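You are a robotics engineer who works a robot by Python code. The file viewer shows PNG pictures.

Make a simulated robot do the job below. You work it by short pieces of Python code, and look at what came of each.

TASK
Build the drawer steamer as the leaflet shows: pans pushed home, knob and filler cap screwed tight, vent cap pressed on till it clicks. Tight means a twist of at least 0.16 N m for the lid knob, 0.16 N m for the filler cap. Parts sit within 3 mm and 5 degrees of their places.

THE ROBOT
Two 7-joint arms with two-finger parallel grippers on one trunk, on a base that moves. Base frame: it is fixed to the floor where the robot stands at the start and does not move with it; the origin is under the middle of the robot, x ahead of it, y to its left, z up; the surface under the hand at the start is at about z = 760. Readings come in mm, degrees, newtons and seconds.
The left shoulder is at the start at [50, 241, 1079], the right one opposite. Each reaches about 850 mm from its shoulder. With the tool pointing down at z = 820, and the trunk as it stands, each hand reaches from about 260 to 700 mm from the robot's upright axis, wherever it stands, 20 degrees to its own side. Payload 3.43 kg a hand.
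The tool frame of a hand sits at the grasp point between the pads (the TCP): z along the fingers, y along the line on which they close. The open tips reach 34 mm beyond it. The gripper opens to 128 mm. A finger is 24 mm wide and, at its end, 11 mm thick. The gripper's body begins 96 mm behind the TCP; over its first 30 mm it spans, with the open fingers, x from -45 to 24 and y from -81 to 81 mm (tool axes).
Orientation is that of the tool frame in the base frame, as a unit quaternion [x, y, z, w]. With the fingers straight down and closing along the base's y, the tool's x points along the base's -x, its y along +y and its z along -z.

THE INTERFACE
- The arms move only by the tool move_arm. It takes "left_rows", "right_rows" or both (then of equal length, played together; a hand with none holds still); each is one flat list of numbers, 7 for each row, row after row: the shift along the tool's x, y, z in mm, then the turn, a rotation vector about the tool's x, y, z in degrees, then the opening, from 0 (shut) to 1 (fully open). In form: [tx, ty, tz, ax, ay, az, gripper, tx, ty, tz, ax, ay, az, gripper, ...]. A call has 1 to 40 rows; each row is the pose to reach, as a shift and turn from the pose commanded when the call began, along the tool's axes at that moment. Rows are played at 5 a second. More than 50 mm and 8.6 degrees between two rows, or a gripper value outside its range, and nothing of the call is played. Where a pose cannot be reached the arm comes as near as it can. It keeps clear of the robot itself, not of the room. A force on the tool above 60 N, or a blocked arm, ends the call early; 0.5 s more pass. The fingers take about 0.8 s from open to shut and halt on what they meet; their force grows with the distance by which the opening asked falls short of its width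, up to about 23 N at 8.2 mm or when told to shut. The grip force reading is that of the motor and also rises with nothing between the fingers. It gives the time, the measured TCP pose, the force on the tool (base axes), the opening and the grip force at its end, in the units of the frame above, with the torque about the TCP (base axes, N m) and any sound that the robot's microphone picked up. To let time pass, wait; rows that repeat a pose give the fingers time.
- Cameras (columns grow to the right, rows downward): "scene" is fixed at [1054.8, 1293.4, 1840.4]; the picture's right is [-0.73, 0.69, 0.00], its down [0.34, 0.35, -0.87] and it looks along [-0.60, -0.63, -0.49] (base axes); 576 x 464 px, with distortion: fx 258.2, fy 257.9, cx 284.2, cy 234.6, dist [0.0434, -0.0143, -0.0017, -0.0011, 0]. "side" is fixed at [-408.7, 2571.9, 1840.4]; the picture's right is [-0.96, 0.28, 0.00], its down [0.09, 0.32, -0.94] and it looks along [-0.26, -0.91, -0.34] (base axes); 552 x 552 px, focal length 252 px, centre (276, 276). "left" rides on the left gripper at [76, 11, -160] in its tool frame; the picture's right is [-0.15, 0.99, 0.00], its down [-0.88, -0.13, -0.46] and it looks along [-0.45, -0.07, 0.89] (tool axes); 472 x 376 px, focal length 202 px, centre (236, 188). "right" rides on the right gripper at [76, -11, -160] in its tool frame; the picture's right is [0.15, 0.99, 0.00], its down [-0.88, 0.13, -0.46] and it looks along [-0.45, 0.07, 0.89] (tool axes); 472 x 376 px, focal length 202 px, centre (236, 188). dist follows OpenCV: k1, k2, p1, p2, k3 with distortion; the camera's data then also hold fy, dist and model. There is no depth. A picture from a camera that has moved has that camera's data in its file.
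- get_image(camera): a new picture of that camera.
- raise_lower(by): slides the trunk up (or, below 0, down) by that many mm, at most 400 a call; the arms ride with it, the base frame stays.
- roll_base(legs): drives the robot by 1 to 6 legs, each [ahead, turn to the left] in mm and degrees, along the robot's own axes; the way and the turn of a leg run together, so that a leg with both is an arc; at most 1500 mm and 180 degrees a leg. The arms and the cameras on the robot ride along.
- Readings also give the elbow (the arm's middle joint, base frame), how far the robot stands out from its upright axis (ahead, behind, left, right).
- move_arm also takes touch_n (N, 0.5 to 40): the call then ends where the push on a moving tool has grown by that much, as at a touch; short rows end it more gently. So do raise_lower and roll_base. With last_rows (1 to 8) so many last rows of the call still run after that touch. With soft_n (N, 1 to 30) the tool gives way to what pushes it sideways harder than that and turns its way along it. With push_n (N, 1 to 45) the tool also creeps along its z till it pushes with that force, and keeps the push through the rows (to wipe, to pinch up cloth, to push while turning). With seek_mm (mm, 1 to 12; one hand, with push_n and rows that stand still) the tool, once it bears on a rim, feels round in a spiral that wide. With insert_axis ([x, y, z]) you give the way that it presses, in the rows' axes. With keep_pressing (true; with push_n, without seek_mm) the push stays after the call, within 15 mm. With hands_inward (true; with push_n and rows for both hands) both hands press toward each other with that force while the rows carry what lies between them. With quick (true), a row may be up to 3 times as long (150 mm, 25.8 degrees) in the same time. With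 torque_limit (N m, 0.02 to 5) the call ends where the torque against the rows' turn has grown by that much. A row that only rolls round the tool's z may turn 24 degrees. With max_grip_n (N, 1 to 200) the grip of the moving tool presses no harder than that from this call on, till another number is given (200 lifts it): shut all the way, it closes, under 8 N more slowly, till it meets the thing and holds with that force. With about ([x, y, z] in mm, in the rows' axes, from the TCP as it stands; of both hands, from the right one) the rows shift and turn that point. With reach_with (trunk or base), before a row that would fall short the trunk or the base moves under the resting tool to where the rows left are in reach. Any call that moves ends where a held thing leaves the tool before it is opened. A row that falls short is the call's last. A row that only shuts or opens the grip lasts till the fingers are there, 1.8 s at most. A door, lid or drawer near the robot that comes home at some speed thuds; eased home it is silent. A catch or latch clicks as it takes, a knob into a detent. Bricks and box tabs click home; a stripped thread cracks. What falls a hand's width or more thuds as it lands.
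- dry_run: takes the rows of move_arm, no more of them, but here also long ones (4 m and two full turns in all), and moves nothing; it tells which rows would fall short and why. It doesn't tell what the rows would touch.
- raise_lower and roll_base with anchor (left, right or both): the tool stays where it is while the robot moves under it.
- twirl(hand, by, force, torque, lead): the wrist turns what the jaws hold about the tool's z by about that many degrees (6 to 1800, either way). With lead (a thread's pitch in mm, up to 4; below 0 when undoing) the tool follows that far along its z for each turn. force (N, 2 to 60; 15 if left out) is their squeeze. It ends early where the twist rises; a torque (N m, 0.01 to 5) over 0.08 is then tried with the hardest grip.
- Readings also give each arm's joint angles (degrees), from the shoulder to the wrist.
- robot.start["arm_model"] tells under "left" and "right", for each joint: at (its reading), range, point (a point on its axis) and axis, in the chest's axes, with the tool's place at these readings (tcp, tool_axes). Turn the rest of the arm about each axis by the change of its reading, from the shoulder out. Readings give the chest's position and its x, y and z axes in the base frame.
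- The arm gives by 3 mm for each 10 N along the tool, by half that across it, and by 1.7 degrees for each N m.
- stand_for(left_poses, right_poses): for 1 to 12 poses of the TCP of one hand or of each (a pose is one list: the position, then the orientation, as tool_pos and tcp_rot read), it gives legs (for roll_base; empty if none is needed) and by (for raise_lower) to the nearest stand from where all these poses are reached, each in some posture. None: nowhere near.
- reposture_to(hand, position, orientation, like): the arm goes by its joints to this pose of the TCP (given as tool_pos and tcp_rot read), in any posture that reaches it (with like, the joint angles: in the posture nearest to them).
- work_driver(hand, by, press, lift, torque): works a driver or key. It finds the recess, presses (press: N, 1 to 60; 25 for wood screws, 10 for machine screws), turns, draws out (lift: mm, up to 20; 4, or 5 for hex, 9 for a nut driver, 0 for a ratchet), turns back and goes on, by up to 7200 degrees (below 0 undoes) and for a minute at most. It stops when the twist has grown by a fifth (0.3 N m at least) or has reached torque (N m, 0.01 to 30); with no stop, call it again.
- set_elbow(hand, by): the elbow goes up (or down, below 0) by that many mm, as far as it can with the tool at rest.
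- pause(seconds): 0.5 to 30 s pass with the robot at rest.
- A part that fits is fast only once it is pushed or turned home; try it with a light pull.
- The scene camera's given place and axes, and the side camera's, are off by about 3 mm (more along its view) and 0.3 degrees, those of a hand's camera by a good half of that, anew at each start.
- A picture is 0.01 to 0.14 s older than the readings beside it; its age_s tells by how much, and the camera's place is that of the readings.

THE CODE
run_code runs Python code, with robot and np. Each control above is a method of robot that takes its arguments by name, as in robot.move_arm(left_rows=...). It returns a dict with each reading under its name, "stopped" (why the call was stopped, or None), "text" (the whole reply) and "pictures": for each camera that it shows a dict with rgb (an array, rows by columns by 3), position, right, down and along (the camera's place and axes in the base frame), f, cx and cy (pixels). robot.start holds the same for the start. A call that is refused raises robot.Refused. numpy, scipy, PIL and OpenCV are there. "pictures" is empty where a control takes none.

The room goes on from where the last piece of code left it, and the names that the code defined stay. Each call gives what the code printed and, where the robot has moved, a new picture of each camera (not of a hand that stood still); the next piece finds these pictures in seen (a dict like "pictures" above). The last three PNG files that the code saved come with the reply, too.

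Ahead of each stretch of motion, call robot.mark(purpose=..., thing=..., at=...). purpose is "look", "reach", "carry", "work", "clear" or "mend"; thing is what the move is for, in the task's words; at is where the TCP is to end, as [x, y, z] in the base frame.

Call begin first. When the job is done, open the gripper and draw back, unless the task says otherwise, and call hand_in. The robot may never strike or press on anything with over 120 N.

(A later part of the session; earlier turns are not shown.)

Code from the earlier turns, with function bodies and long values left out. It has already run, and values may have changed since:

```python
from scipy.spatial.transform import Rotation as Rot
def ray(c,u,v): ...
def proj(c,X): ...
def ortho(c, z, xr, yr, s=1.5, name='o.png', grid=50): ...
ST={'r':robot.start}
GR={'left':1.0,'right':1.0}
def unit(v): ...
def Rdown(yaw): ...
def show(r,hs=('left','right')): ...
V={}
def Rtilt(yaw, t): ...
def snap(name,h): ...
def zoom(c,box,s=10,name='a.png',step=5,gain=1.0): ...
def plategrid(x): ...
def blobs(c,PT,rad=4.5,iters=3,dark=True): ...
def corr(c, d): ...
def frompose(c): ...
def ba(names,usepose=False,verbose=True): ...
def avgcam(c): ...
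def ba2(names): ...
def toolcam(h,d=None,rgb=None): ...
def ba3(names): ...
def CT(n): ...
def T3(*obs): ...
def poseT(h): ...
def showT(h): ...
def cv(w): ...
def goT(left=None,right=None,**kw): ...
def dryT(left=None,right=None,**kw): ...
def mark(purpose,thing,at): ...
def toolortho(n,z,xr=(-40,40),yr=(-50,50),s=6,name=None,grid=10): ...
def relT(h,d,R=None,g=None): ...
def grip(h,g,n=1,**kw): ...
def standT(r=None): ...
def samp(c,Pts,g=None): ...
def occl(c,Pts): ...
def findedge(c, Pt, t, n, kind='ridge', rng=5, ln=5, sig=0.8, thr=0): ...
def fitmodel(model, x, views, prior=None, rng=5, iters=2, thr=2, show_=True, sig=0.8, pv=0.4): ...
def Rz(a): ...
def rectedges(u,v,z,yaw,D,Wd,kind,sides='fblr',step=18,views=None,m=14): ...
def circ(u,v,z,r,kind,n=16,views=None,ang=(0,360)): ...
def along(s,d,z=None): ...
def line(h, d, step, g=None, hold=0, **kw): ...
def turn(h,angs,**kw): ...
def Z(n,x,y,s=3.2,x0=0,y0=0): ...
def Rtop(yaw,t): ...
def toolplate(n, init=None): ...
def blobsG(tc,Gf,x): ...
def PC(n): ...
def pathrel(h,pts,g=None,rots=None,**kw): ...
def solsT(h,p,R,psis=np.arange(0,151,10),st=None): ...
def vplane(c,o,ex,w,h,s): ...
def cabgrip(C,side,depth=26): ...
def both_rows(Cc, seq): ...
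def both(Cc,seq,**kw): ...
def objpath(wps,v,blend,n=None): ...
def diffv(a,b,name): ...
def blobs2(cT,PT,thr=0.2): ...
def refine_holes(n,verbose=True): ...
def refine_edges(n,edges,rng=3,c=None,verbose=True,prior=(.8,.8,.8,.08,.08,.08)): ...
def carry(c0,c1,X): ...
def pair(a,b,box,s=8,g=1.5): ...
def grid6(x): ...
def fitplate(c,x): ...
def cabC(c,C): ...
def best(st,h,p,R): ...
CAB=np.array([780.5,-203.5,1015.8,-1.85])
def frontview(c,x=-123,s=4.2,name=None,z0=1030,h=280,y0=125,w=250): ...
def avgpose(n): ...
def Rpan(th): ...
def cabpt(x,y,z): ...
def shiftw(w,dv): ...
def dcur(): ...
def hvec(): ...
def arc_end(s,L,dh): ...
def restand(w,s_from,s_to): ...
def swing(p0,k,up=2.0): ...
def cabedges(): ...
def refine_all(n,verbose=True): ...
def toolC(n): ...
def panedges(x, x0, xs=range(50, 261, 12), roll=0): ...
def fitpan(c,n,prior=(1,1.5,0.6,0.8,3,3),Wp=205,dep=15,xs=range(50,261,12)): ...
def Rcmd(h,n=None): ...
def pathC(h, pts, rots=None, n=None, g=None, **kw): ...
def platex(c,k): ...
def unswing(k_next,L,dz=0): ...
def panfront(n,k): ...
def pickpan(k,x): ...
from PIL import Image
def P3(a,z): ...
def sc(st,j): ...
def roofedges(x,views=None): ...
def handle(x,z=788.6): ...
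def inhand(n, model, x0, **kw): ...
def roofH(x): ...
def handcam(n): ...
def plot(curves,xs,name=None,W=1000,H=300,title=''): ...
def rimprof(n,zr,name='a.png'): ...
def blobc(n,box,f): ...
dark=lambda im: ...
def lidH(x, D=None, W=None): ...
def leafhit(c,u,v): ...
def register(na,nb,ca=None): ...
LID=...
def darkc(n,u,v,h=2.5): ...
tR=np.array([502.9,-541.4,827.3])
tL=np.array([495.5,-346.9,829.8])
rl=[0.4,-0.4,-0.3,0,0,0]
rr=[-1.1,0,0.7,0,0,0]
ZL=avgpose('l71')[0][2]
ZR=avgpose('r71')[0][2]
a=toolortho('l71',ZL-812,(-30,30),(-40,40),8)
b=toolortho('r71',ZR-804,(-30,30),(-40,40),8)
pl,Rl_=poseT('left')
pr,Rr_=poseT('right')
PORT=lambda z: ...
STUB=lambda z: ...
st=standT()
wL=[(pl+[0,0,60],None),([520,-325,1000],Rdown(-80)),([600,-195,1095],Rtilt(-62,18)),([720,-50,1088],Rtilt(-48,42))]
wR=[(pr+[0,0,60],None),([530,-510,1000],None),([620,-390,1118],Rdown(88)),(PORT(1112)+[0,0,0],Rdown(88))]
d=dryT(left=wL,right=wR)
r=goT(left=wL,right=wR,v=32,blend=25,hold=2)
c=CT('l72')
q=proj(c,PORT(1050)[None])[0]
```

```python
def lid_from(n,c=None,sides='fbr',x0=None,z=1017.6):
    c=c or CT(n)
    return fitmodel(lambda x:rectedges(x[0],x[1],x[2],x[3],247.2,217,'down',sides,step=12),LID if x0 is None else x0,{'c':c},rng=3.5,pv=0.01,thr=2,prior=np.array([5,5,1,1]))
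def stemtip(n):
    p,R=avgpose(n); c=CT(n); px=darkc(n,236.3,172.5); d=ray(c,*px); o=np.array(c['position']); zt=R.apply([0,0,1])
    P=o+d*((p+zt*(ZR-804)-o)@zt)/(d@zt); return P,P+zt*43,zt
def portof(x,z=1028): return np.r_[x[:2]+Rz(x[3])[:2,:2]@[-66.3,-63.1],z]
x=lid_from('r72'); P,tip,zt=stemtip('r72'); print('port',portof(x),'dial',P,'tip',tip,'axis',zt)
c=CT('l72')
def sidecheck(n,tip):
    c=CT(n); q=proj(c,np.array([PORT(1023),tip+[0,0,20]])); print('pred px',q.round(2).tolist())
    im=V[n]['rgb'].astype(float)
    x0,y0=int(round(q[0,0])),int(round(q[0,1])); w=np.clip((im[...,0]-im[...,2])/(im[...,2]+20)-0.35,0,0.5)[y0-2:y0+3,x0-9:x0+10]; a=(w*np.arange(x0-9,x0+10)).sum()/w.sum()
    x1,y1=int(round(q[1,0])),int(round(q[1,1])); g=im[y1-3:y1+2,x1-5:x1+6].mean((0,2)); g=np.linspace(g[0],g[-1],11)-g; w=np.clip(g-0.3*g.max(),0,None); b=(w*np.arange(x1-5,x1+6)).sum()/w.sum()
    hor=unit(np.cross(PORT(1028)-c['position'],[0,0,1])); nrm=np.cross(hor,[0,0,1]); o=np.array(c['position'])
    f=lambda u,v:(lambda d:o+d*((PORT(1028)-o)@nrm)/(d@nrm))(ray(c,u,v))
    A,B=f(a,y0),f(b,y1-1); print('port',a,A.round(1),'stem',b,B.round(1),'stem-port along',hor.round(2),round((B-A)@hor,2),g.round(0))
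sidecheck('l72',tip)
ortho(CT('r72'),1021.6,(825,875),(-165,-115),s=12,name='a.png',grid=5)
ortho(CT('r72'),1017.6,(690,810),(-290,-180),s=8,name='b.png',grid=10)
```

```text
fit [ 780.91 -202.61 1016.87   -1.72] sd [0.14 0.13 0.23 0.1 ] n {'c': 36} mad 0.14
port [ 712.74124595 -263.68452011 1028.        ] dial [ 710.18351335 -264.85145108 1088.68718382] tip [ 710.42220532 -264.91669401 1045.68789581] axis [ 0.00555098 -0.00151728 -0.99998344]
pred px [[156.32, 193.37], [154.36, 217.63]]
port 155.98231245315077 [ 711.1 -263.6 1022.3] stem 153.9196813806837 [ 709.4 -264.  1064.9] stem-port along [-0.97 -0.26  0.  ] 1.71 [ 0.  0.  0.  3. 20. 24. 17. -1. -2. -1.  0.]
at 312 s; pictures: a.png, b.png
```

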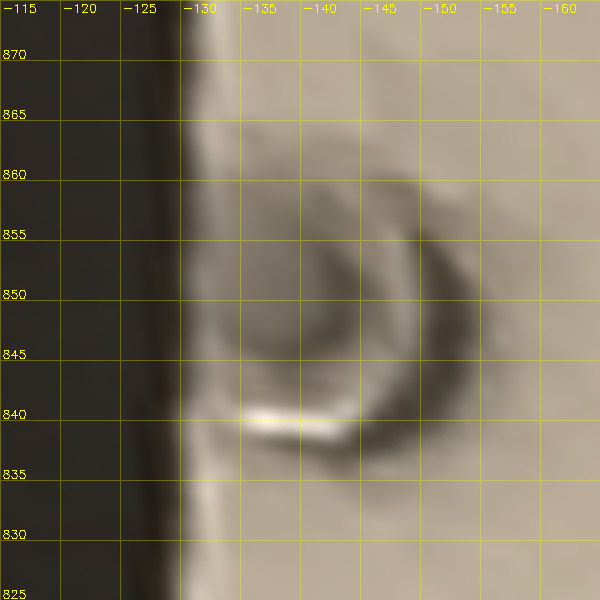

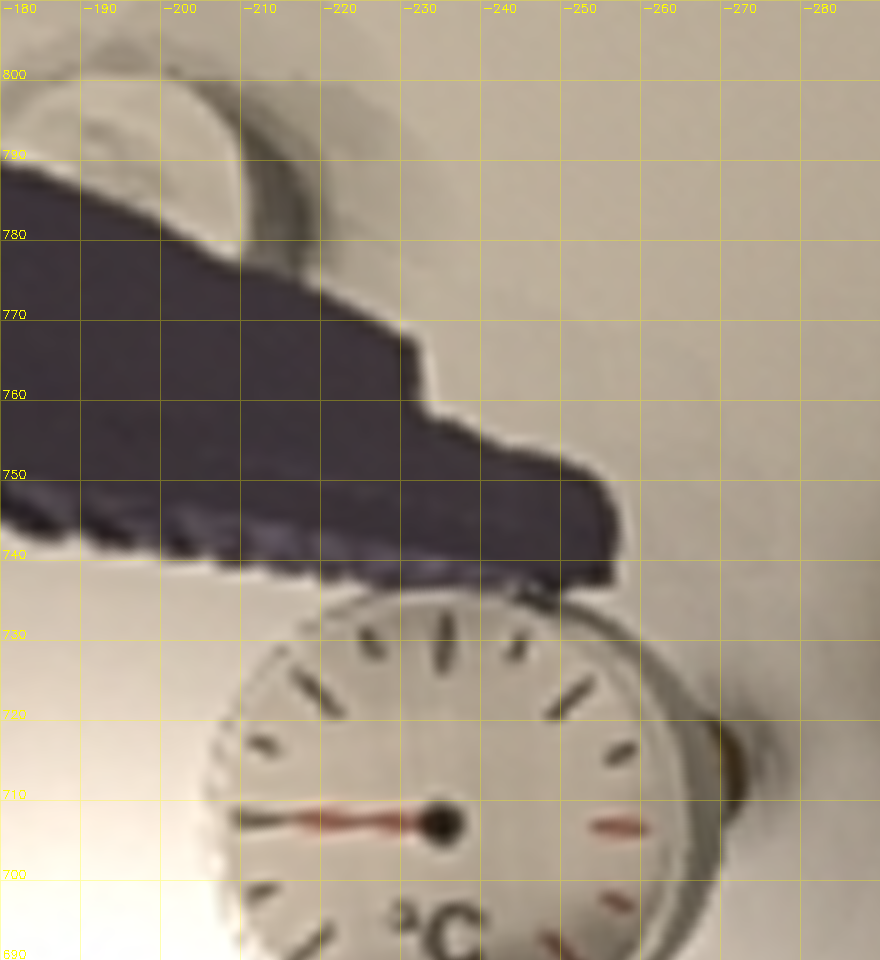

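```python
def pathT(h,pts,n,rots=None,g=None,**kw):
    Q=Rot.from_euler('z',-CAB[3],degrees=True)
    return pathC(h,[Q.apply(np.array(p,float)) for p in pts],None if rots is None else [Q.apply(np.array(p,float)) for p in rots],n,g=g,**kw)
r=pathT('right',[[2.0,0.9,-4],[2.0,0.9,-9],[2.0,0.9,-12.5],[2.0,0.9,-13.5]],'r72',touch_n=3)
snap('l73','left'); snap('r73','right')
x=lid_from('r73'); P,tip,zt=stemtip('r73'); print('port',portof(x),'dial',P,'tip',tip,'axis',zt)
sidecheck('l73',tip)
zoom(V['l73'],(125,175,190,235),14,'b.png')
```

```text
t 313.4 stopped: None
right [619.6, -438.1, 1099.6] [-0.598, 0.802, -0.003, 0.001] F [0.6, 0.3, -0.3] T [-0.02, 0.0, 0.04] w 42.7 gf 22.9 q [98.4, 13.4, -82.4, 81.9, 96.7, -100.4, -26.8] elb [399.6, -638.9, 1276.6]
right joints allow a turn about the tool's z of: [200.0, -140.0] | trunk travel left (down, up): [-400.0, 1.0] | robot x, y, heading: [190.5, -230.9, -22.9] | stands out: [541.0, 280.0, 596.0, 356.0] | chest position: [192.9, -230.3, 1230.0] | chest axes: [[0.9203, -0.3913, 0.0], [0.3913, 0.9203, 0.0], [0.0, 0.0, 1.0]] | stops so far: 2
right T [ 711.9 -262.8 1099.6] z [ 0.0059 -0.0021 -1.    ] y [-0.9996  0.0276 -0.006 ] F [ 0.5  0.4 -0.3] M [-0.02 -0.01  0.04] psi 88 elbowT [ 551. -514. 1277.]
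fit [ 780.76 -201.77 1017.46   -1.74] sd [0.17 0.13 0.24 0.11] n {'c': 37} mad 0.17
port [ 712.57991329 -262.83492351 1028.        ] dial [ 712.05495904 -263.04587288 1076.60555962] tip [ 712.27114473 -263.1032355  1033.60614133] axis [ 0.00502757 -0.00133401 -0.99998647]
pred px [[156.41, 193.29], [156.2, 210.32]]
port 156.1705759736455 [ 711.2 -263.5 1022.5] stem 155.98327167444103 [ 711.9 -263.3 1051.3] stem-port along [-0.96 -0.26  0.  ] -0.67 [ 0. -1. -1.  7. 20. 25. 19.  3.  1.  1.  0.]
at 313 s; pictures: scene, right, side, b.png
```

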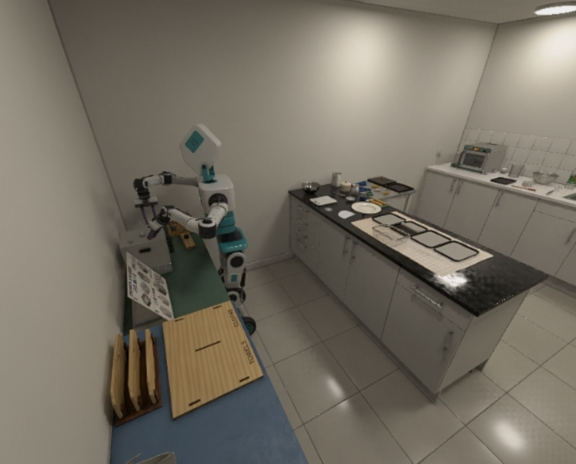

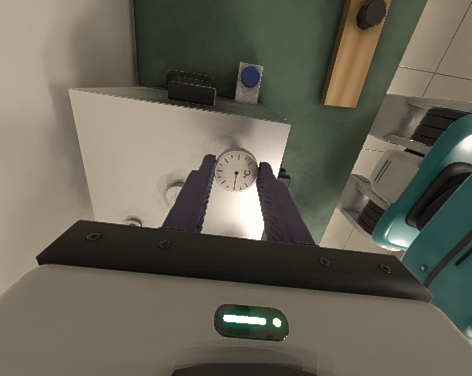

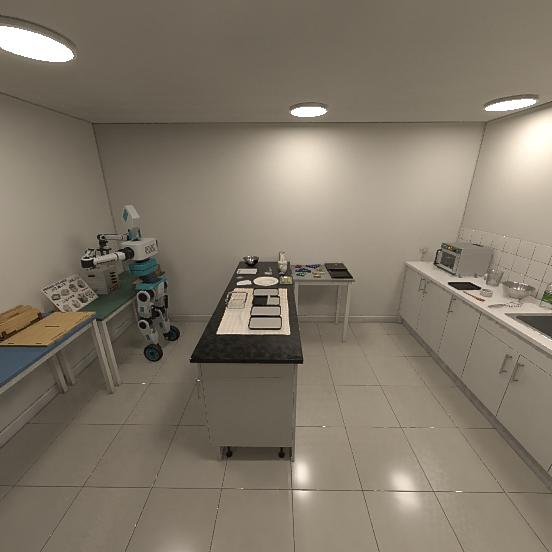

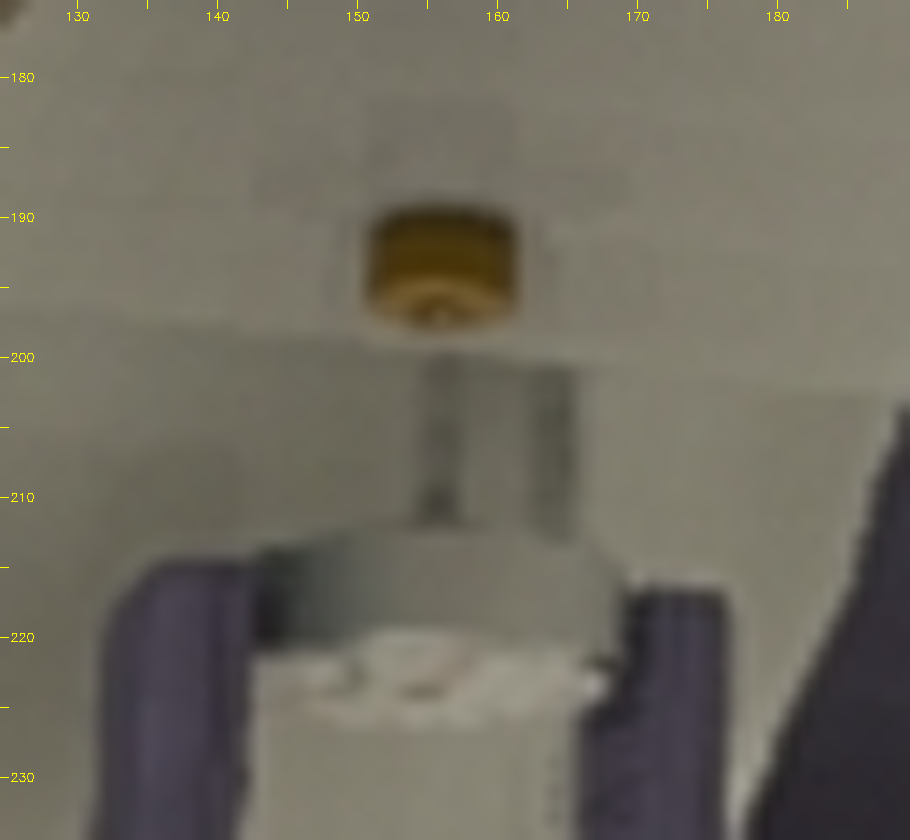

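```python
zs=[1.5,3,4.5,6,7.5,9,11,14,18,22,26,29,31.5,33,34.2,35.4,36.6,37.8]
r=pathT('right',[[-0.15,0.1,-z] for z in zs],'r73',touch_n=3)
snap('l74','left'); snap('r74','right')
x=lid_from('r74'); P,tip,zt=stemtip('r74'); print('port',portof(x),'dial',P,'tip',tip,'axis',zt)
zoom(V['l74'],(125,175,190,235),14,'b.png')
```

```text
t 317.2 stopped: stopped in row 16 (right hand): the force on the tool changed by as much as was asked; the commanded pose now lies on the row's line, as far along as the tool got
right [619.1, -438.8, 1065.6] [-0.598, 0.802, -0.003, 0.001] F [0.1, -1.1, 0.0] T [-0.02, -0.04, -0.03] w 42.7 gf 23.3 q [95.1, 14.1, -83.9, 83.8, 93.9, -97.7, -26.2] elb [406.6, -640.1, 1259.1]
right joints allow a turn about the tool's z of: [200.0, -140.0] | trunk travel left (down, up): [-401.0, 0.0] | robot x, y, heading: [190.5, -230.9, -22.9] | stands out: [541.0, 280.0, 596.0, 358.0] | chest position: [192.9, -230.4, 1230.0] | chest axes: [[0.9203, -0.3913, 0.0], [0.3913, 0.9203, 0.0001], [0.0, -0.0001, 1.0]] | stops so far: 2 | stopped in row 16 (right hand): the force on the tool changed by as much as was asked; the commanded pose now lies on the row's line, as far along as the tool got
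right T [ 711.6 -263.6 1065.6] z [ 0.0059 -0.0021 -1.    ] y [-0.9996  0.0276 -0.006 ] F [ 0.4 -1.   0. ] M [-0.01 -0.04 -0.03] psi 88 elbowT [ 558. -513. 1259.]
fit [ 780.43 -202.18 1017.45   -1.71] sd [0.23 0.17 0.24 0.15] n {'c': 32} mad 0.23
port [ 712.27569932 -263.27301708 1028.        ] dial [ 711.81953258 -264.09955444 1043.27140439] tip [ 712.00758476 -264.17953432 1000.27188998] axis [ 0.00437331 -0.00186    -0.99998871]
at 318 s; pictures: scene, right, side, b.png
```

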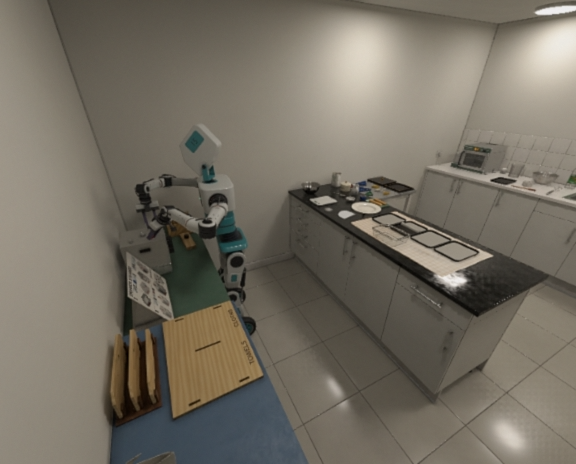

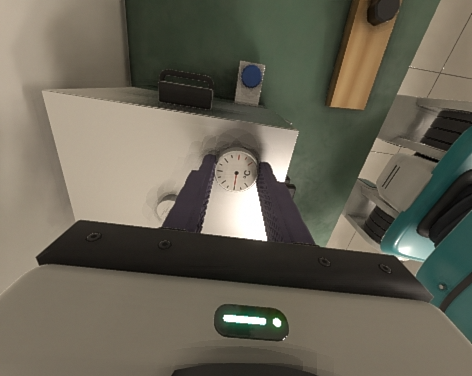

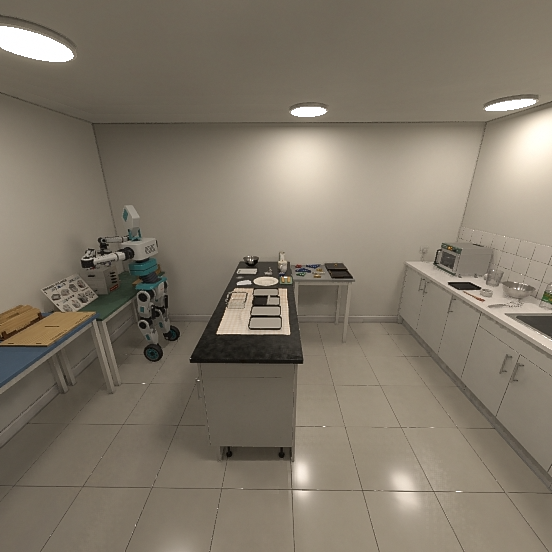

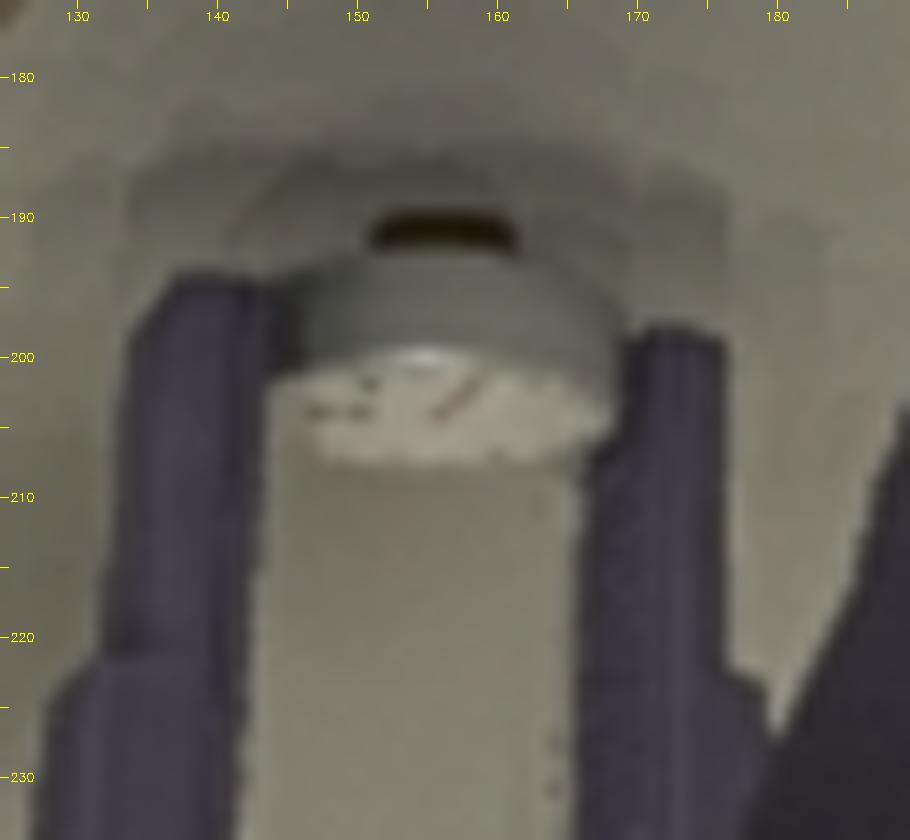

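```python
mark('work','thermometer',PORT(1064))
r=robot.move_arm(right_rows=[0,0,0,0,0,0,0]*4,push_n=8); ST['r']=r; show(r,['right']); showT('right')
print([l for l in r['text'].split('\n') if 'sound' in l or 'click' in l or 'push' in l])
snap('l75','left'); snap('r75','right')
x=lid_from('r75'); P,tip,zt=stemtip('r75'); print('port',portof(x),'dial',P)
zoom(V['l75'],(125,175,190,235),14,'b.png')
```

```text
t 319.0 stopped: None
right [619.2, -438.7, 1065.5] [-0.598, 0.802, -0.003, 0.001] F [-1.6, -1.2, 8.0] T [-0.04, 0.12, 0.01] w 42.7 gf 23.2 q [95.0, 13.9, -83.9, 83.5, 93.8, -97.8, -26.3] elb [406.6, -640.1, 1259.1]
right joints allow a turn about the tool's z of: [200.0, -140.0] | trunk travel left (down, up): [-401.0, 0.0] | robot x, y, heading: [190.5, -230.9, -22.9] | stands out: [541.0, 280.0, 595.0, 358.0] | chest position: [191.3, -229.5, 1231.6] | chest axes: [[0.9202, -0.3914, 0.0007], [0.3914, 0.9202, 0.0003], [-0.0008, 0.0, 1.0]] | stops so far: 2
right T [ 711.6 -263.5 1065.5] z [ 0.0059 -0.0021 -1.    ] y [-0.9996  0.0276 -0.006 ] F [-1.2 -1.6  8. ] M [-0.07  0.11  0.01] psi 88 elbowT [ 558. -513. 1259.]
[]
fit [ 780.3  -202.31 1017.49   -1.59] sd [0.22 0.16 0.24 0.15] n {'c': 32} mad 0.21
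port [ 712.27247212 -263.54727412 1028.        ] dial [ 711.91842028 -264.00984601 1043.1621407 ]
at 320 s; pictures: scene, side, b.png
```

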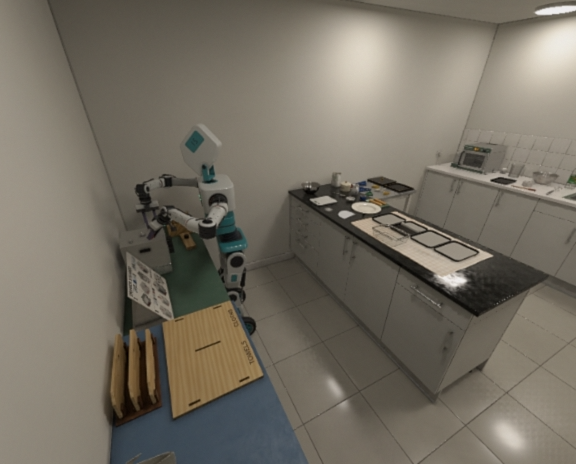

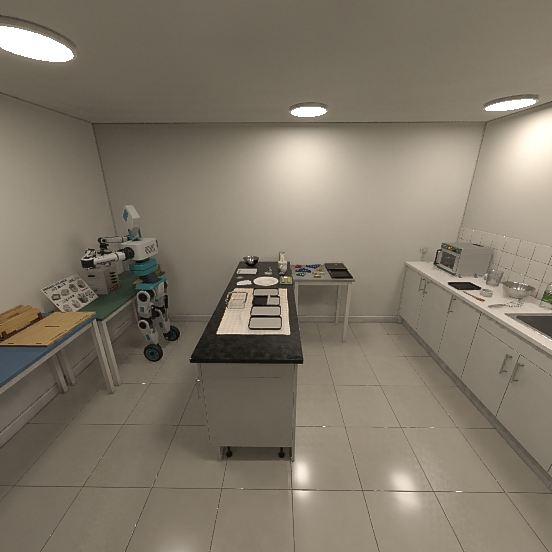

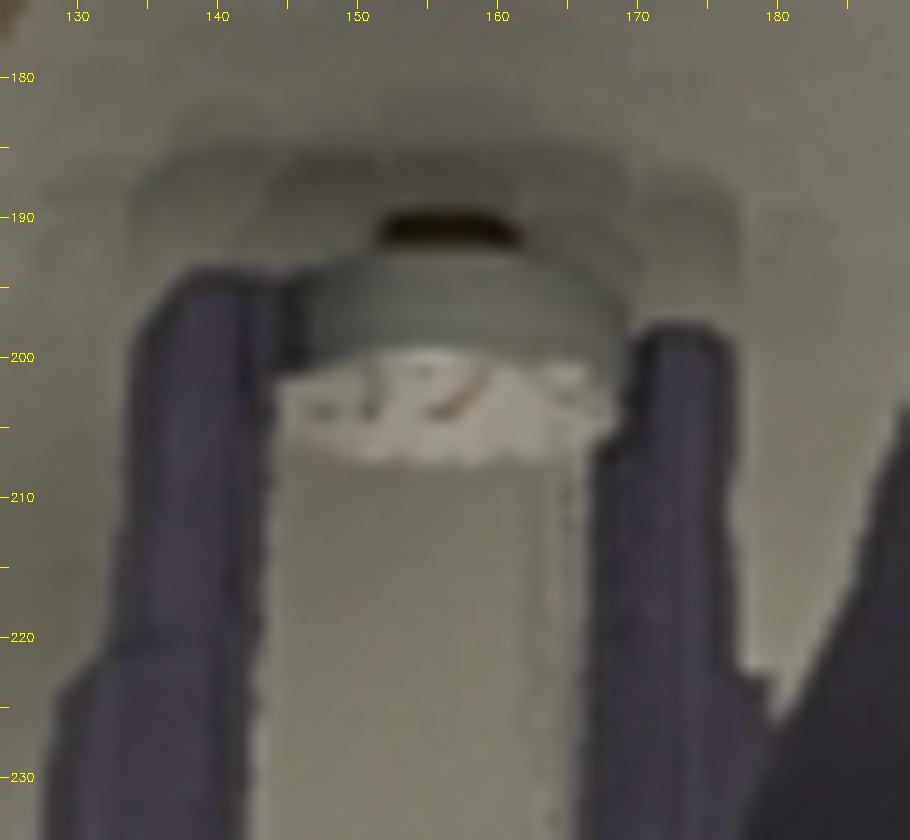

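```python
c=CT('l75'); o=np.array(c['position']); hz=unit((PORT(0)-o)*[1,1,0]); 
f=lambda u,v,rr:(lambda d:o+d*(((PORT(0)-o)@hz-rr)/(d@hz)))(ray(c,u,v))
print('dial underside',f(156.6,192.4,21.5),'port base',f(156.6,189.5,9),'dial top',f(156.3,199.3,21.5))
mark('clear','thermometer',PORT(1110))
r=robot.move_arm(right_rows=[0,0,-2.2,0,0,0,0, 0,0,-2.2,0,0,0,56/128, 0,0,-2.2,0,0,0,56/128]); ST['r']=r; GR['right']=56/128; show(r,['right'])
snap('r76','right')
pr,Rr_=poseT('right')
wR=[(pr+[0,0,45],None),([615,-400,1095],Rdown(120)),([494,-474,885],Rdown(159.5),54/128)]
wL=[([785,-85,1128],Rtilt(-25,20)),(STUB(1134),Rdown(-2))]
d=dryT(left=wL,right=wR); print(d['text'])
```

```text
dial underside [ 706.61647288 -242.49929815 1029.54430994] port base [ 709.73460083 -254.60511533 1019.6522645 ] dial top [ 706.56429891 -242.51342166 1041.4563713 ]
t 321.1 stopped: None
right [620.5, -438.2, 1063.1] [-0.598, 0.802, -0.003, 0.001] F [-0.2, -0.7, -0.6] T [-0.02, -0.01, 0.0] w 55.8 gf 0.0 q [94.9, 13.9, -84.0, 83.6, 93.7, -97.6, -26.2] elb [405.8, -642.1, 1259.9]
right joints allow a turn about the tool's z of: [200.0, -140.0] | trunk travel left (down, up): [-401.0, 0.0] | robot x, y, heading: [190.5, -230.9, -22.9] | stands out: [542.0, 280.0, 596.0, 357.0] | chest position: [191.8, -229.9, 1228.7] | chest axes: [[0.9203, -0.3913, 0.0], [0.3913, 0.9203, 0.0], [0.0, 0.0, 1.0]] | stops so far: 2
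every row is in reach
every row is in reach
at 321 s; pictures: scene, right, side
```

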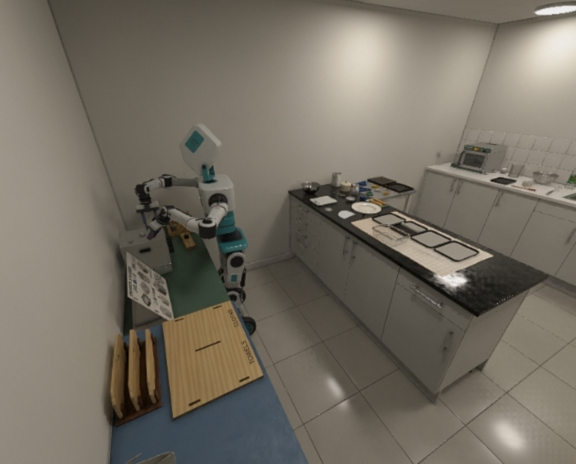

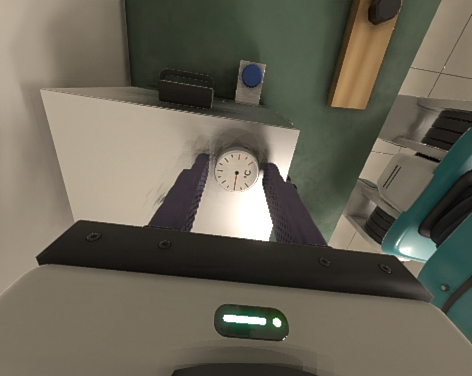

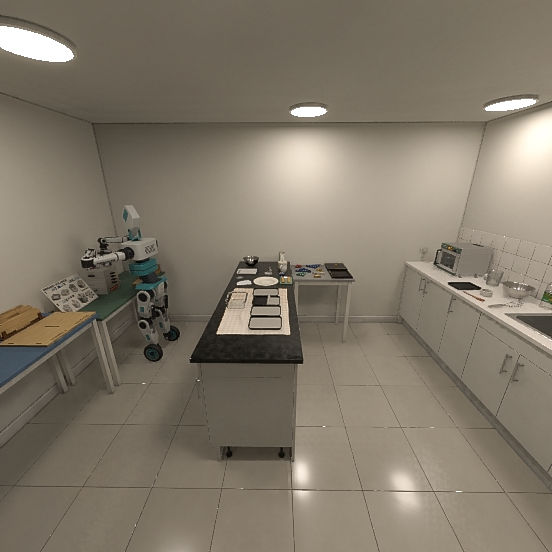

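```python
mark('carry','vent cap',STUB(1060))
r=goT(left=wL,right=wR,v=38,blend=25,hold=1)
snap('l77','left'); snap('r77','right')
print(avgpose('l77')[0],avgpose('r77')[0])
Image.fromarray(V['l77']['rgb'][20:250,80:380]).resize((1500,1150),Image.BICUBIC).save('a.png')
ortho(PC('r77'),813,(470,530),(-506,-446),s=10,name='b.png',grid=5)
```

```text
t 324.8 stopped: None
left [781.7, -355.4, 1133.4] [0.149, 0.989, 0.001, 0.001] F [0.0, -0.7, -0.9] T [0.01, 0.04, -0.02] w 24.6 gf 23.7 q [103.4, 11.0, -88.1, 48.5, 96.9, -102.0, 44.2] elb [625.6, -109.8, 1305.0]
right [350.8, -581.0, 887.2] [0.952, -0.307, -0.002, -0.002] F [-0.5, -0.4, 0.6] T [0.04, 0.05, 0.01] w 54.8 gf 0.1 q [71.6, 71.1, -97.2, 137.1, 67.8, -77.8, -98.7] elb [133.8, -778.8, 1194.5]
left joints allow a turn about the tool's z of: [210.0, -130.0] | right joints allow a turn about the tool's z of: [270.0, -70.0] | trunk travel left (down, up): [-401.0, 0.0] | robot x, y, heading: [190.5, -230.9, -22.9] | stands out: [639.0, 280.0, 344.0, 588.0] | chest position: [192.7, -229.2, 1233.1] | chest axes: [[0.9202, -0.3913, 0.0], [0.3913, 0.9202, 0.0], [0.0, 0.0, 1.0]] | stops so far: 2
left T [ 847.  -141.  1133.4] z [ 0.0018  0.0022 -1.    ] y [0.0373 0.9993 0.0023] F [ 0.2 -0.7 -0.9] M [-0.    0.04 -0.02] psi 92 elbowT [ 633.   56. 1305.]
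right T [ 489.2 -470.4  887.2] z [-0.0038  0.0042 -1.    ] y [-0.3542 -0.9351 -0.0026] F [-0.4 -0.5  0.6] M [0.03 0.06 0.01] psi 94 elbowT [ 331. -718. 1194.]
[ 847.05617615 -140.72969168 1133.73564862] [ 489.85992588 -470.67871168  886.49755588]
at 325 s; pictures: scene, right, left, side, a.png, b.png
```

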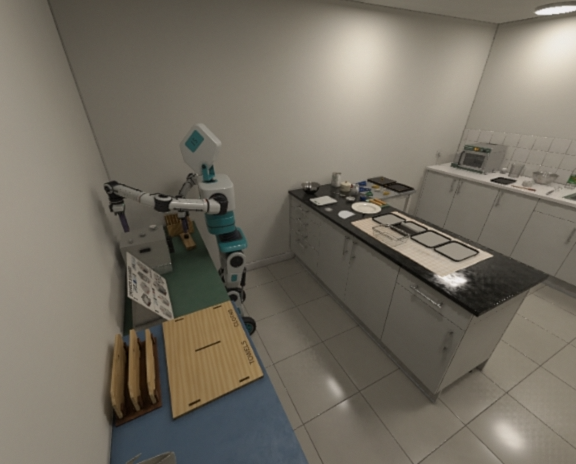

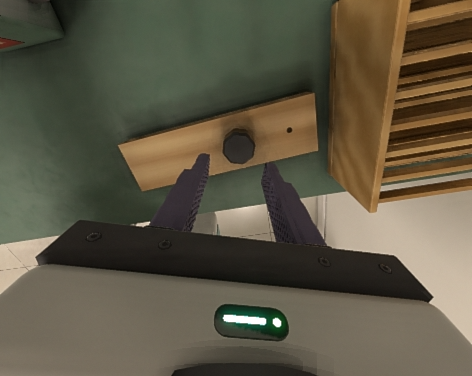

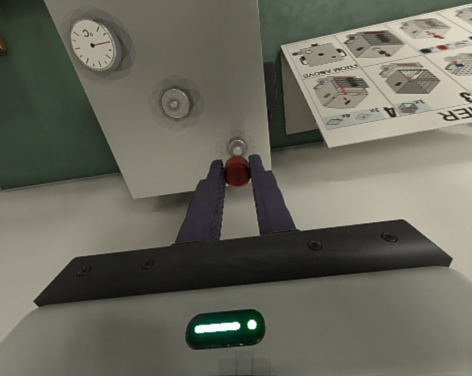

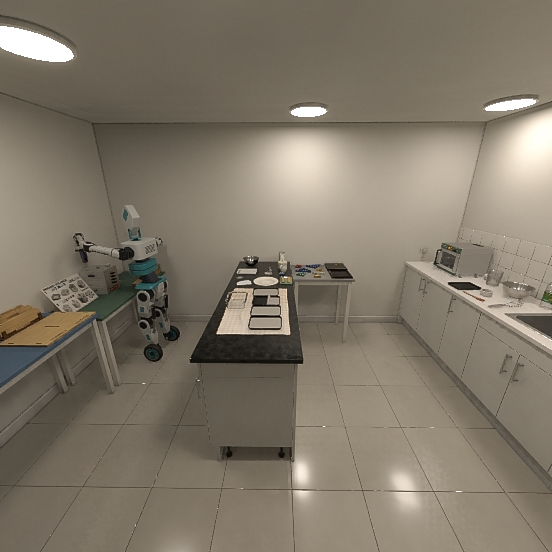

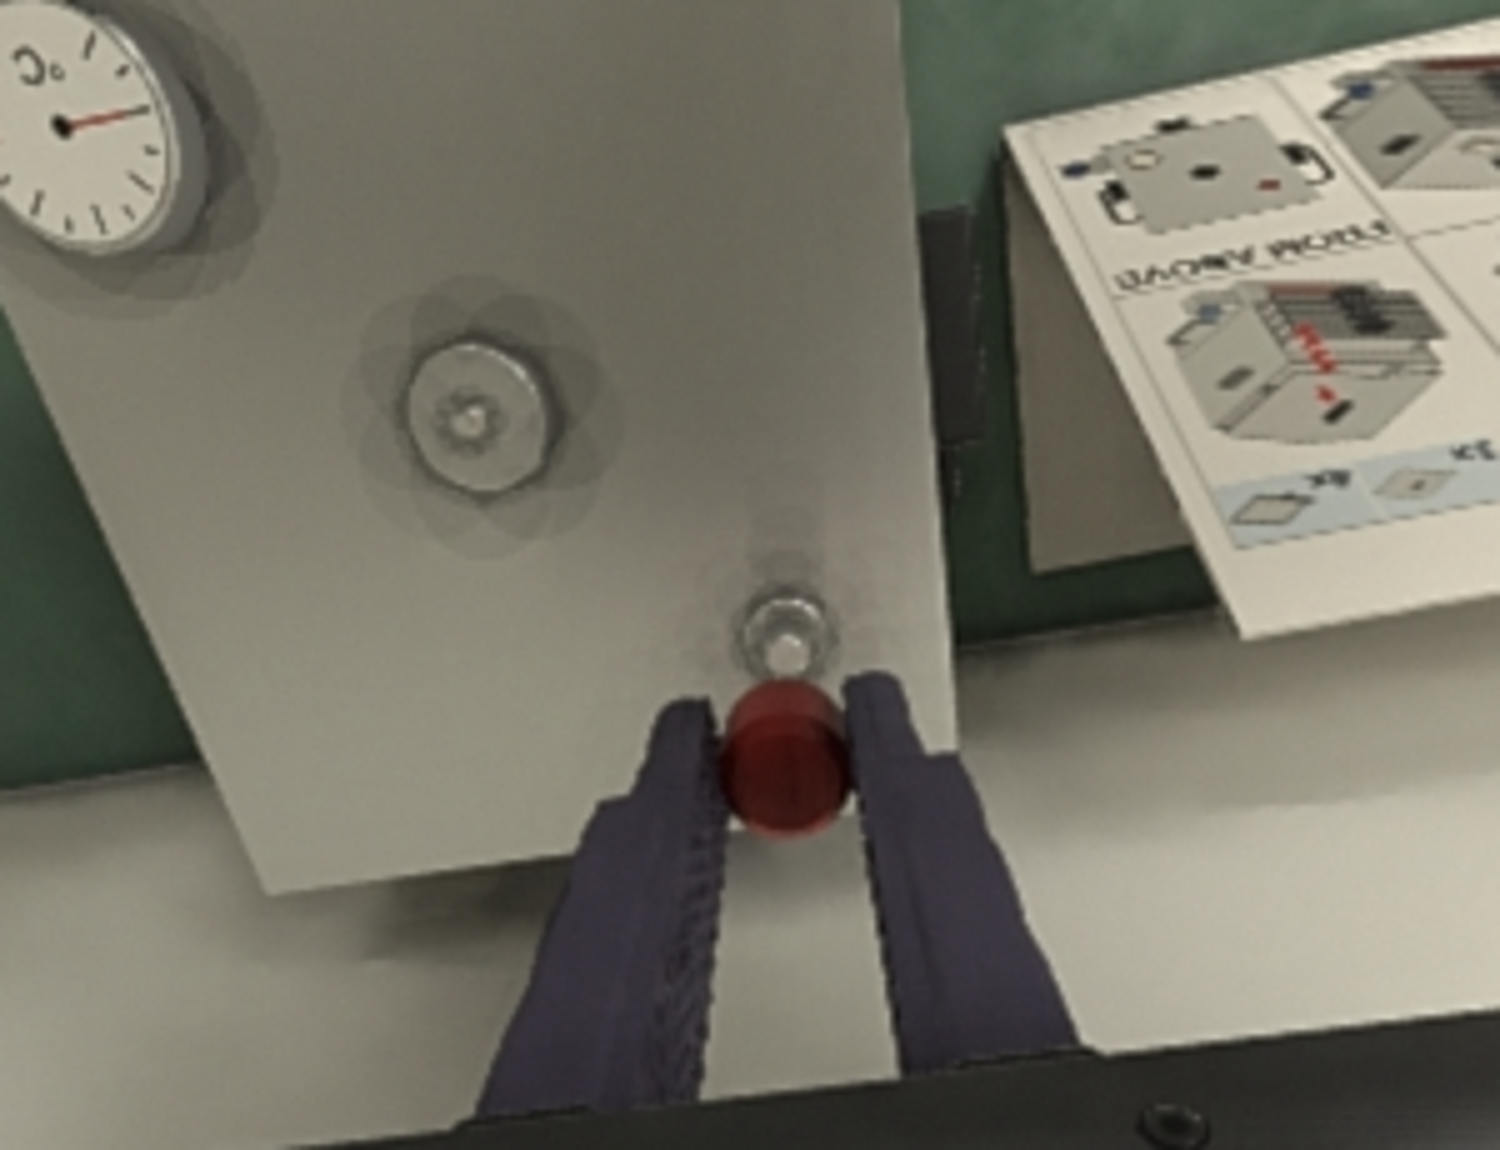

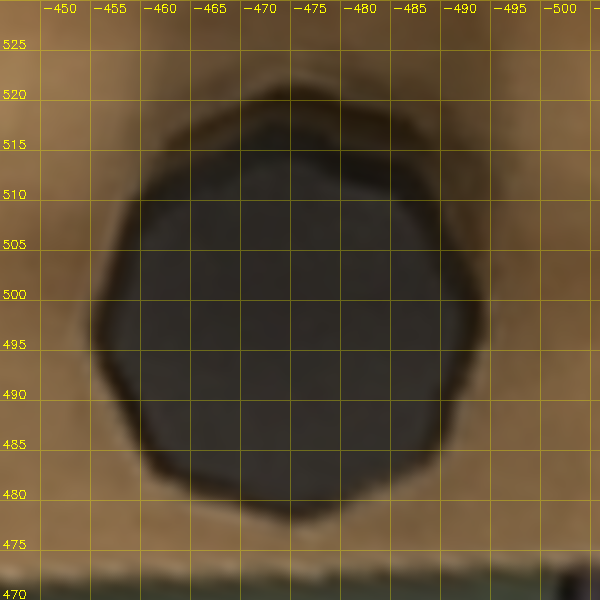

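```python
c=CT('l77')
x=lid_from('l77',sides='blr')
print('stub by lid',x[:2]+Rz(x[3])[:2,:2]@[66.3,63.8], 'centre',x[:2])
ims=[ortho(c,z,(830,866),(-159,-123),s=13,name=None,grid=5) for z in (1021.6,1037.6)]
ims.append(ortho(c,1032,(762,798),(-220,-184),s=13,name=None,grid=5))
p,R=avgpose('l77')
b=toolortho('l77',ZL-811.5,(-22,14),(-18,18),13,grid=5)
Image.fromarray(np.vstack([np.hstack(ims[:2]),np.hstack([ims[2],b])])).save('a.png')
print(p,R.apply([0,0,1]))
```

```text
fit [ 780.13 -202.05 1017.64   -1.99] sd [0.21 0.11 0.22 0.09] n {'c': 38} mad 0.15
stub by lid [ 848.60301462 -140.59055005] centre [ 780.13125013 -202.05393318]
[ 847.05617615 -140.72969168 1133.73564862] [ 0.00139689  0.0013106  -0.99999817]
at 325 s; pictures: a.png
```

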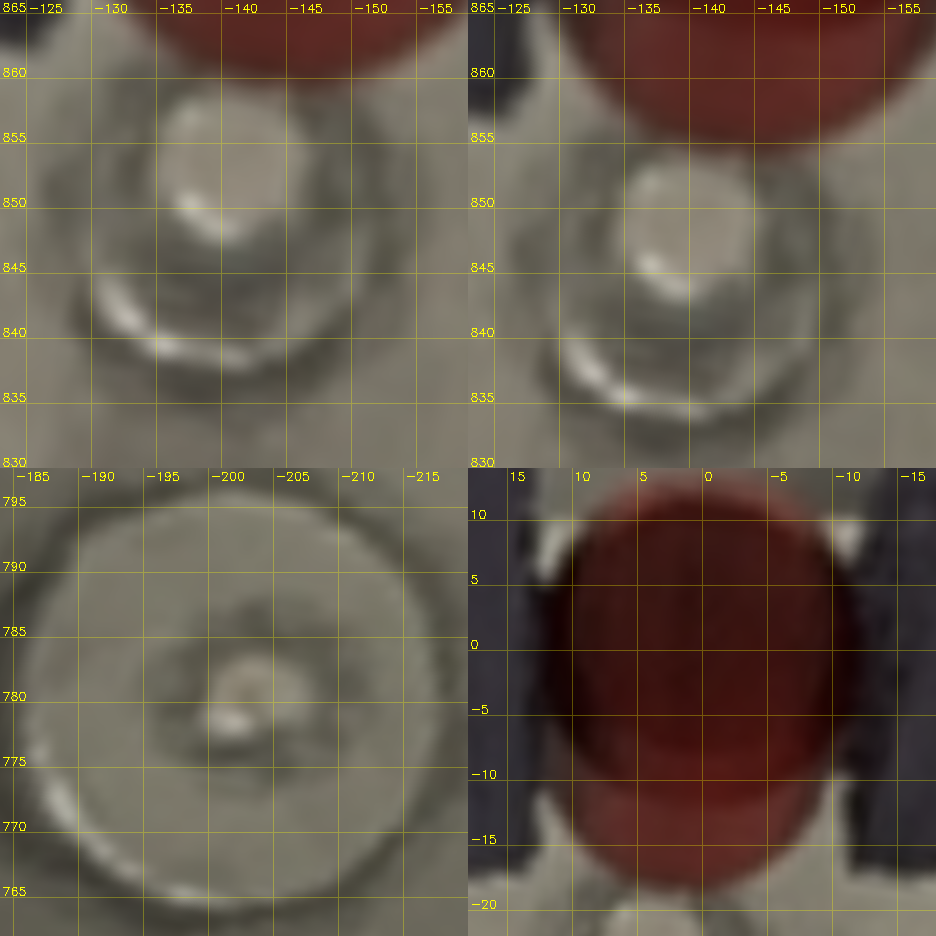

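```python
STUBREL=Rz(x[3])[:2,:2].T@(np.array([848.5,-140.1])-x[:2]); print(STUBREL)
r=pathT('left',[[0.9*a,0.4*a,-z] for a,z in ((0.3,8),(0.7,22),(1,37),(1,48),(1,53),(1,54))],'l77')
snap('l78','left')
def capoff(n):
    x=lid_from(n,sides='blr'); p,R=avgpose(n); s=x[:2]+Rz(x[3])[:2,:2]@STUBREL
    b=p+R.apply([-0.5,0.2,37.7]); print('stub',s,'cap bottom',b,'height over plate %.1f'%(b[2]-x[2]),'corr',s-b[:2],'axis',R.apply([0,0,1])); return s-b[:2]
dxy=capoff('l78')
```

```text
[66.18004249 64.28668425]
t 326.1 stopped: None
left [783.8, -354.6, 1078.7] [0.149, 0.989, 0.001, 0.001] F [-0.1, -0.7, 0.2] T [-0.04, 0.03, -0.02] w 24.6 gf 23.3 q [98.9, 13.5, -90.5, 53.7, 95.9, -96.4, 46.3] elb [631.5, -96.3, 1279.2]
left joints allow a turn about the tool's z of: [210.0, -130.0] | trunk travel left (down, up): [-401.0, 0.0] | robot x, y, heading: [190.5, -230.9, -22.9] | stands out: [640.0, 280.0, 357.0, 588.0] | chest position: [192.9, -229.2, 1233.1] | chest axes: [[0.9203, -0.3913, -0.0002], [0.3913, 0.9203, -0.0001], [0.0002, 0.0, 1.0]] | stops so far: 2
left T [ 848.9 -139.7 1078.7] z [ 0.0018  0.0022 -1.    ] y [0.0373 0.9993 0.0023] F [ 0.1 -0.7  0.2] M [-0.05  0.02 -0.02] psi 92 elbowT [ 635.   70. 1279.]
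fit [ 780.3  -201.4  1016.99   -1.9 ] sd [0.19 0.11 0.19 0.09] n {'c': 38} mad 0.05
stub [ 848.57861543 -139.34896607] cap bottom [ 848.55224343 -139.05291485 1041.18468428] height over plate 24.2 corr [ 0.026372   -0.29605123] axis [ 0.00076912  0.00162901 -0.99999838]
at 326 s; pictures: scene, left, side
```

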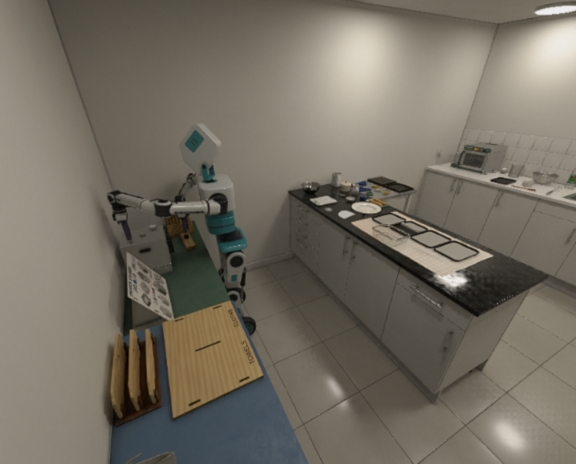

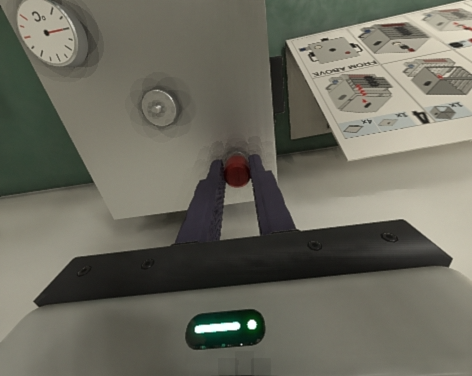

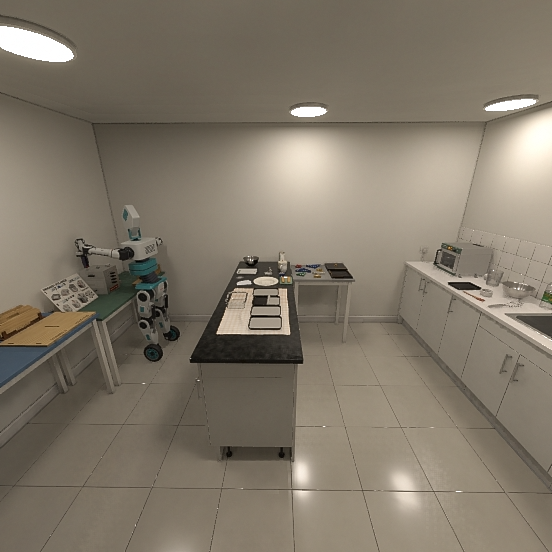

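```python
mark('work','vent cap',STUB(1059))
zs=[1.5,3,4.5,6,8,10,12,14,15.5,17,18.3,19.6,21,22.3]
r=pathT('left',[[0,-0.2,-z] for z in zs],'l78',touch_n=4)
print([l for l in r['text'].split('\n') if 'sound' in l or 'click' in l or 'heard' in l]); print([k for k in r if 'left_' not in k and 'right_' not in k])
snap('l79','left'); dxy=capoff('l79')
```

```text
t 328.9 stopped: stopped in row 12 (left hand): the force on the tool changed by as much as was asked; the commanded pose now lies on the row's line, as far along as the tool got
left [782.0, -355.3, 1065.4] [0.149, 0.989, 0.001, 0.001] F [-0.5, 0.4, -0.7] T [0.03, 0.0, 0.0] w 24.6 gf 23.2 q [97.5, 13.7, -90.5, 54.3, 95.0, -95.3, 46.7] elb [633.5, -98.8, 1271.6]
left joints allow a turn about the tool's z of: [210.0, -120.0] | trunk travel left (down, up): [-404.0, -3.0] | robot x, y, heading: [190.5, -230.9, -22.9] | stands out: [640.0, 280.0, 358.0, 588.0] | chest position: [192.6, -229.2, 1233.0] | chest axes: [[0.9202, -0.3914, 0.0001], [0.3914, 0.9202, 0.0], [-0.0001, 0.0001, 1.0]] | stops so far: 2 | stopped in row 12 (left hand): the force on the tool changed by as much as was asked; the commanded pose now lies on the row's line, as far along as the tool got
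left T [ 847.3 -140.8 1065.4] z [ 0.0018  0.0022 -1.    ] y [0.0373 0.9993 0.0023] F [-0.6  0.3 -0.7] M [0.03 0.01 0.  ] psi 92 elbowT [ 637.   69. 1272.]
[]
['stopped', 'text', 'time_s', "left joints allow a turn about the tool's z of", 'trunk travel left (down, up)', 'robot x, y, heading', 'stands out', 'chest position', 'chest axes', 'stops so far', 'stopped in row 12 (left hand)', 'pictures']
fit [ 779.89 -201.99 1017.78   -2.08] sd [0.2  0.11 0.18 0.1 ] n {'c': 36} mad 0.06
stub [ 848.35814062 -140.14539696] cap bottom [ 847.87261179 -140.28636943 1028.15227651] height over plate 10.4 corr [0.48552883 0.14097247] axis [ 0.00035352  0.00170034 -0.99999849]
at 329 s; pictures: scene, left, side
```

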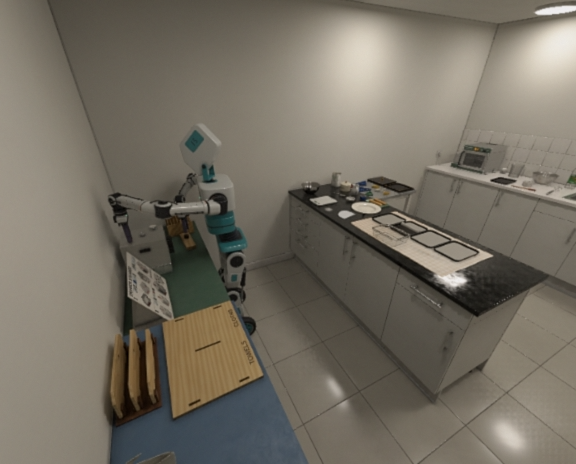

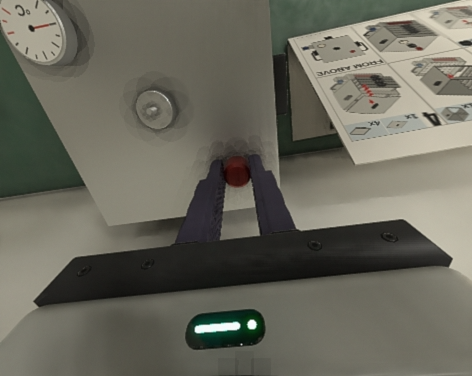

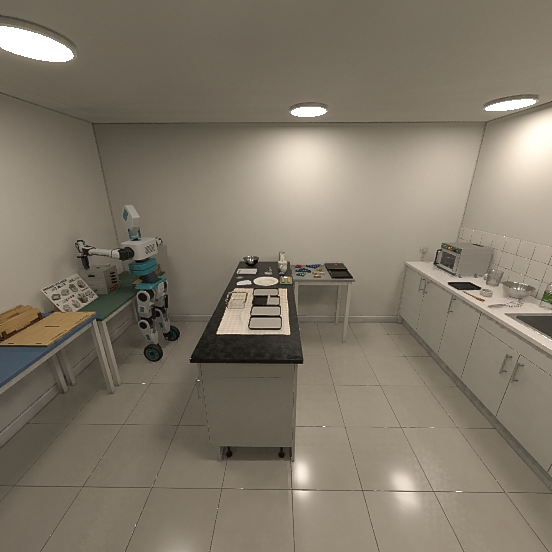

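```python
r=robot.move_arm(left_rows=[0,0,0,0,0,0,0]*6,push_n=18); ST['r']=r; show(r,['left']); showT('left')
print([l for l in r['text'].split('\n') if not l.startswith(('left','right','chest'))])
snap('l80','left'); dxy=capoff('l80')
a=toolortho('l79',ZL-811.5,(-22,16),(-18,18),12,grid=5); b=toolortho('l80',ZL-811.5,(-22,16),(-18,18),12,grid=5)
Image.fromarray(np.hstack([a,b])).save('a.png')
```

```text
t 334.2 stopped: None
left [781.5, -355.3, 1063.3] [0.149, 0.989, -0.001, 0.004] F [-2.0, 3.4, 16.8] T [0.1, 0.02, 0.02] w 24.6 gf 22.7 q [97.1, 13.7, -90.3, 54.4, 94.5, -94.9, 46.8] elb [631.5, -99.2, 1271.7]
left joints allow a turn about the tool's z of: [210.0, -120.0] | trunk travel left (down, up): [-404.0, -3.0] | robot x, y, heading: [190.5, -230.9, -22.9] | stands out: [639.0, 280.0, 358.0, 588.0] | chest position: [189.1, -230.2, 1232.1] | chest axes: [[0.9203, -0.3913, 0.002], [0.3913, 0.9203, 0.0], [-0.0019, 0.0008, 1.0]] | heard: snap | stops so far: 2
left T [ 846.8 -140.9 1063.3] z [ 0.0082 -0.0011 -1.    ] y [ 0.0373  0.9993 -0.0008] F [-2.8  2.8 16.8] M [0.09 0.05 0.02] psi 92 elbowT [ 636.   68. 1272.]
['time_s: 334.2', 'trunk travel left (down, up): [-404.0, -3.0]', 'robot x, y, heading: [190.5, -230.9, -22.9]', 'stands out: [639.0, 280.0, 358.0, 588.0]', 'heard: snap', 'stops so far: 2']
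fit [ 779.86 -202.33 1017.28   -2.09] sd [0.21 0.11 0.18 0.1 ] n {'c': 36} mad 0.14
stub [ 848.34093287 -140.50686418] cap bottom [ 847.7941039  -140.28868717 1025.38408404] height over plate 8.1 corr [ 0.54682897 -0.21817701] axis [ 0.00713266 -0.00051787 -0.99997443]
at 335 s; pictures: scene, side, a.png
```

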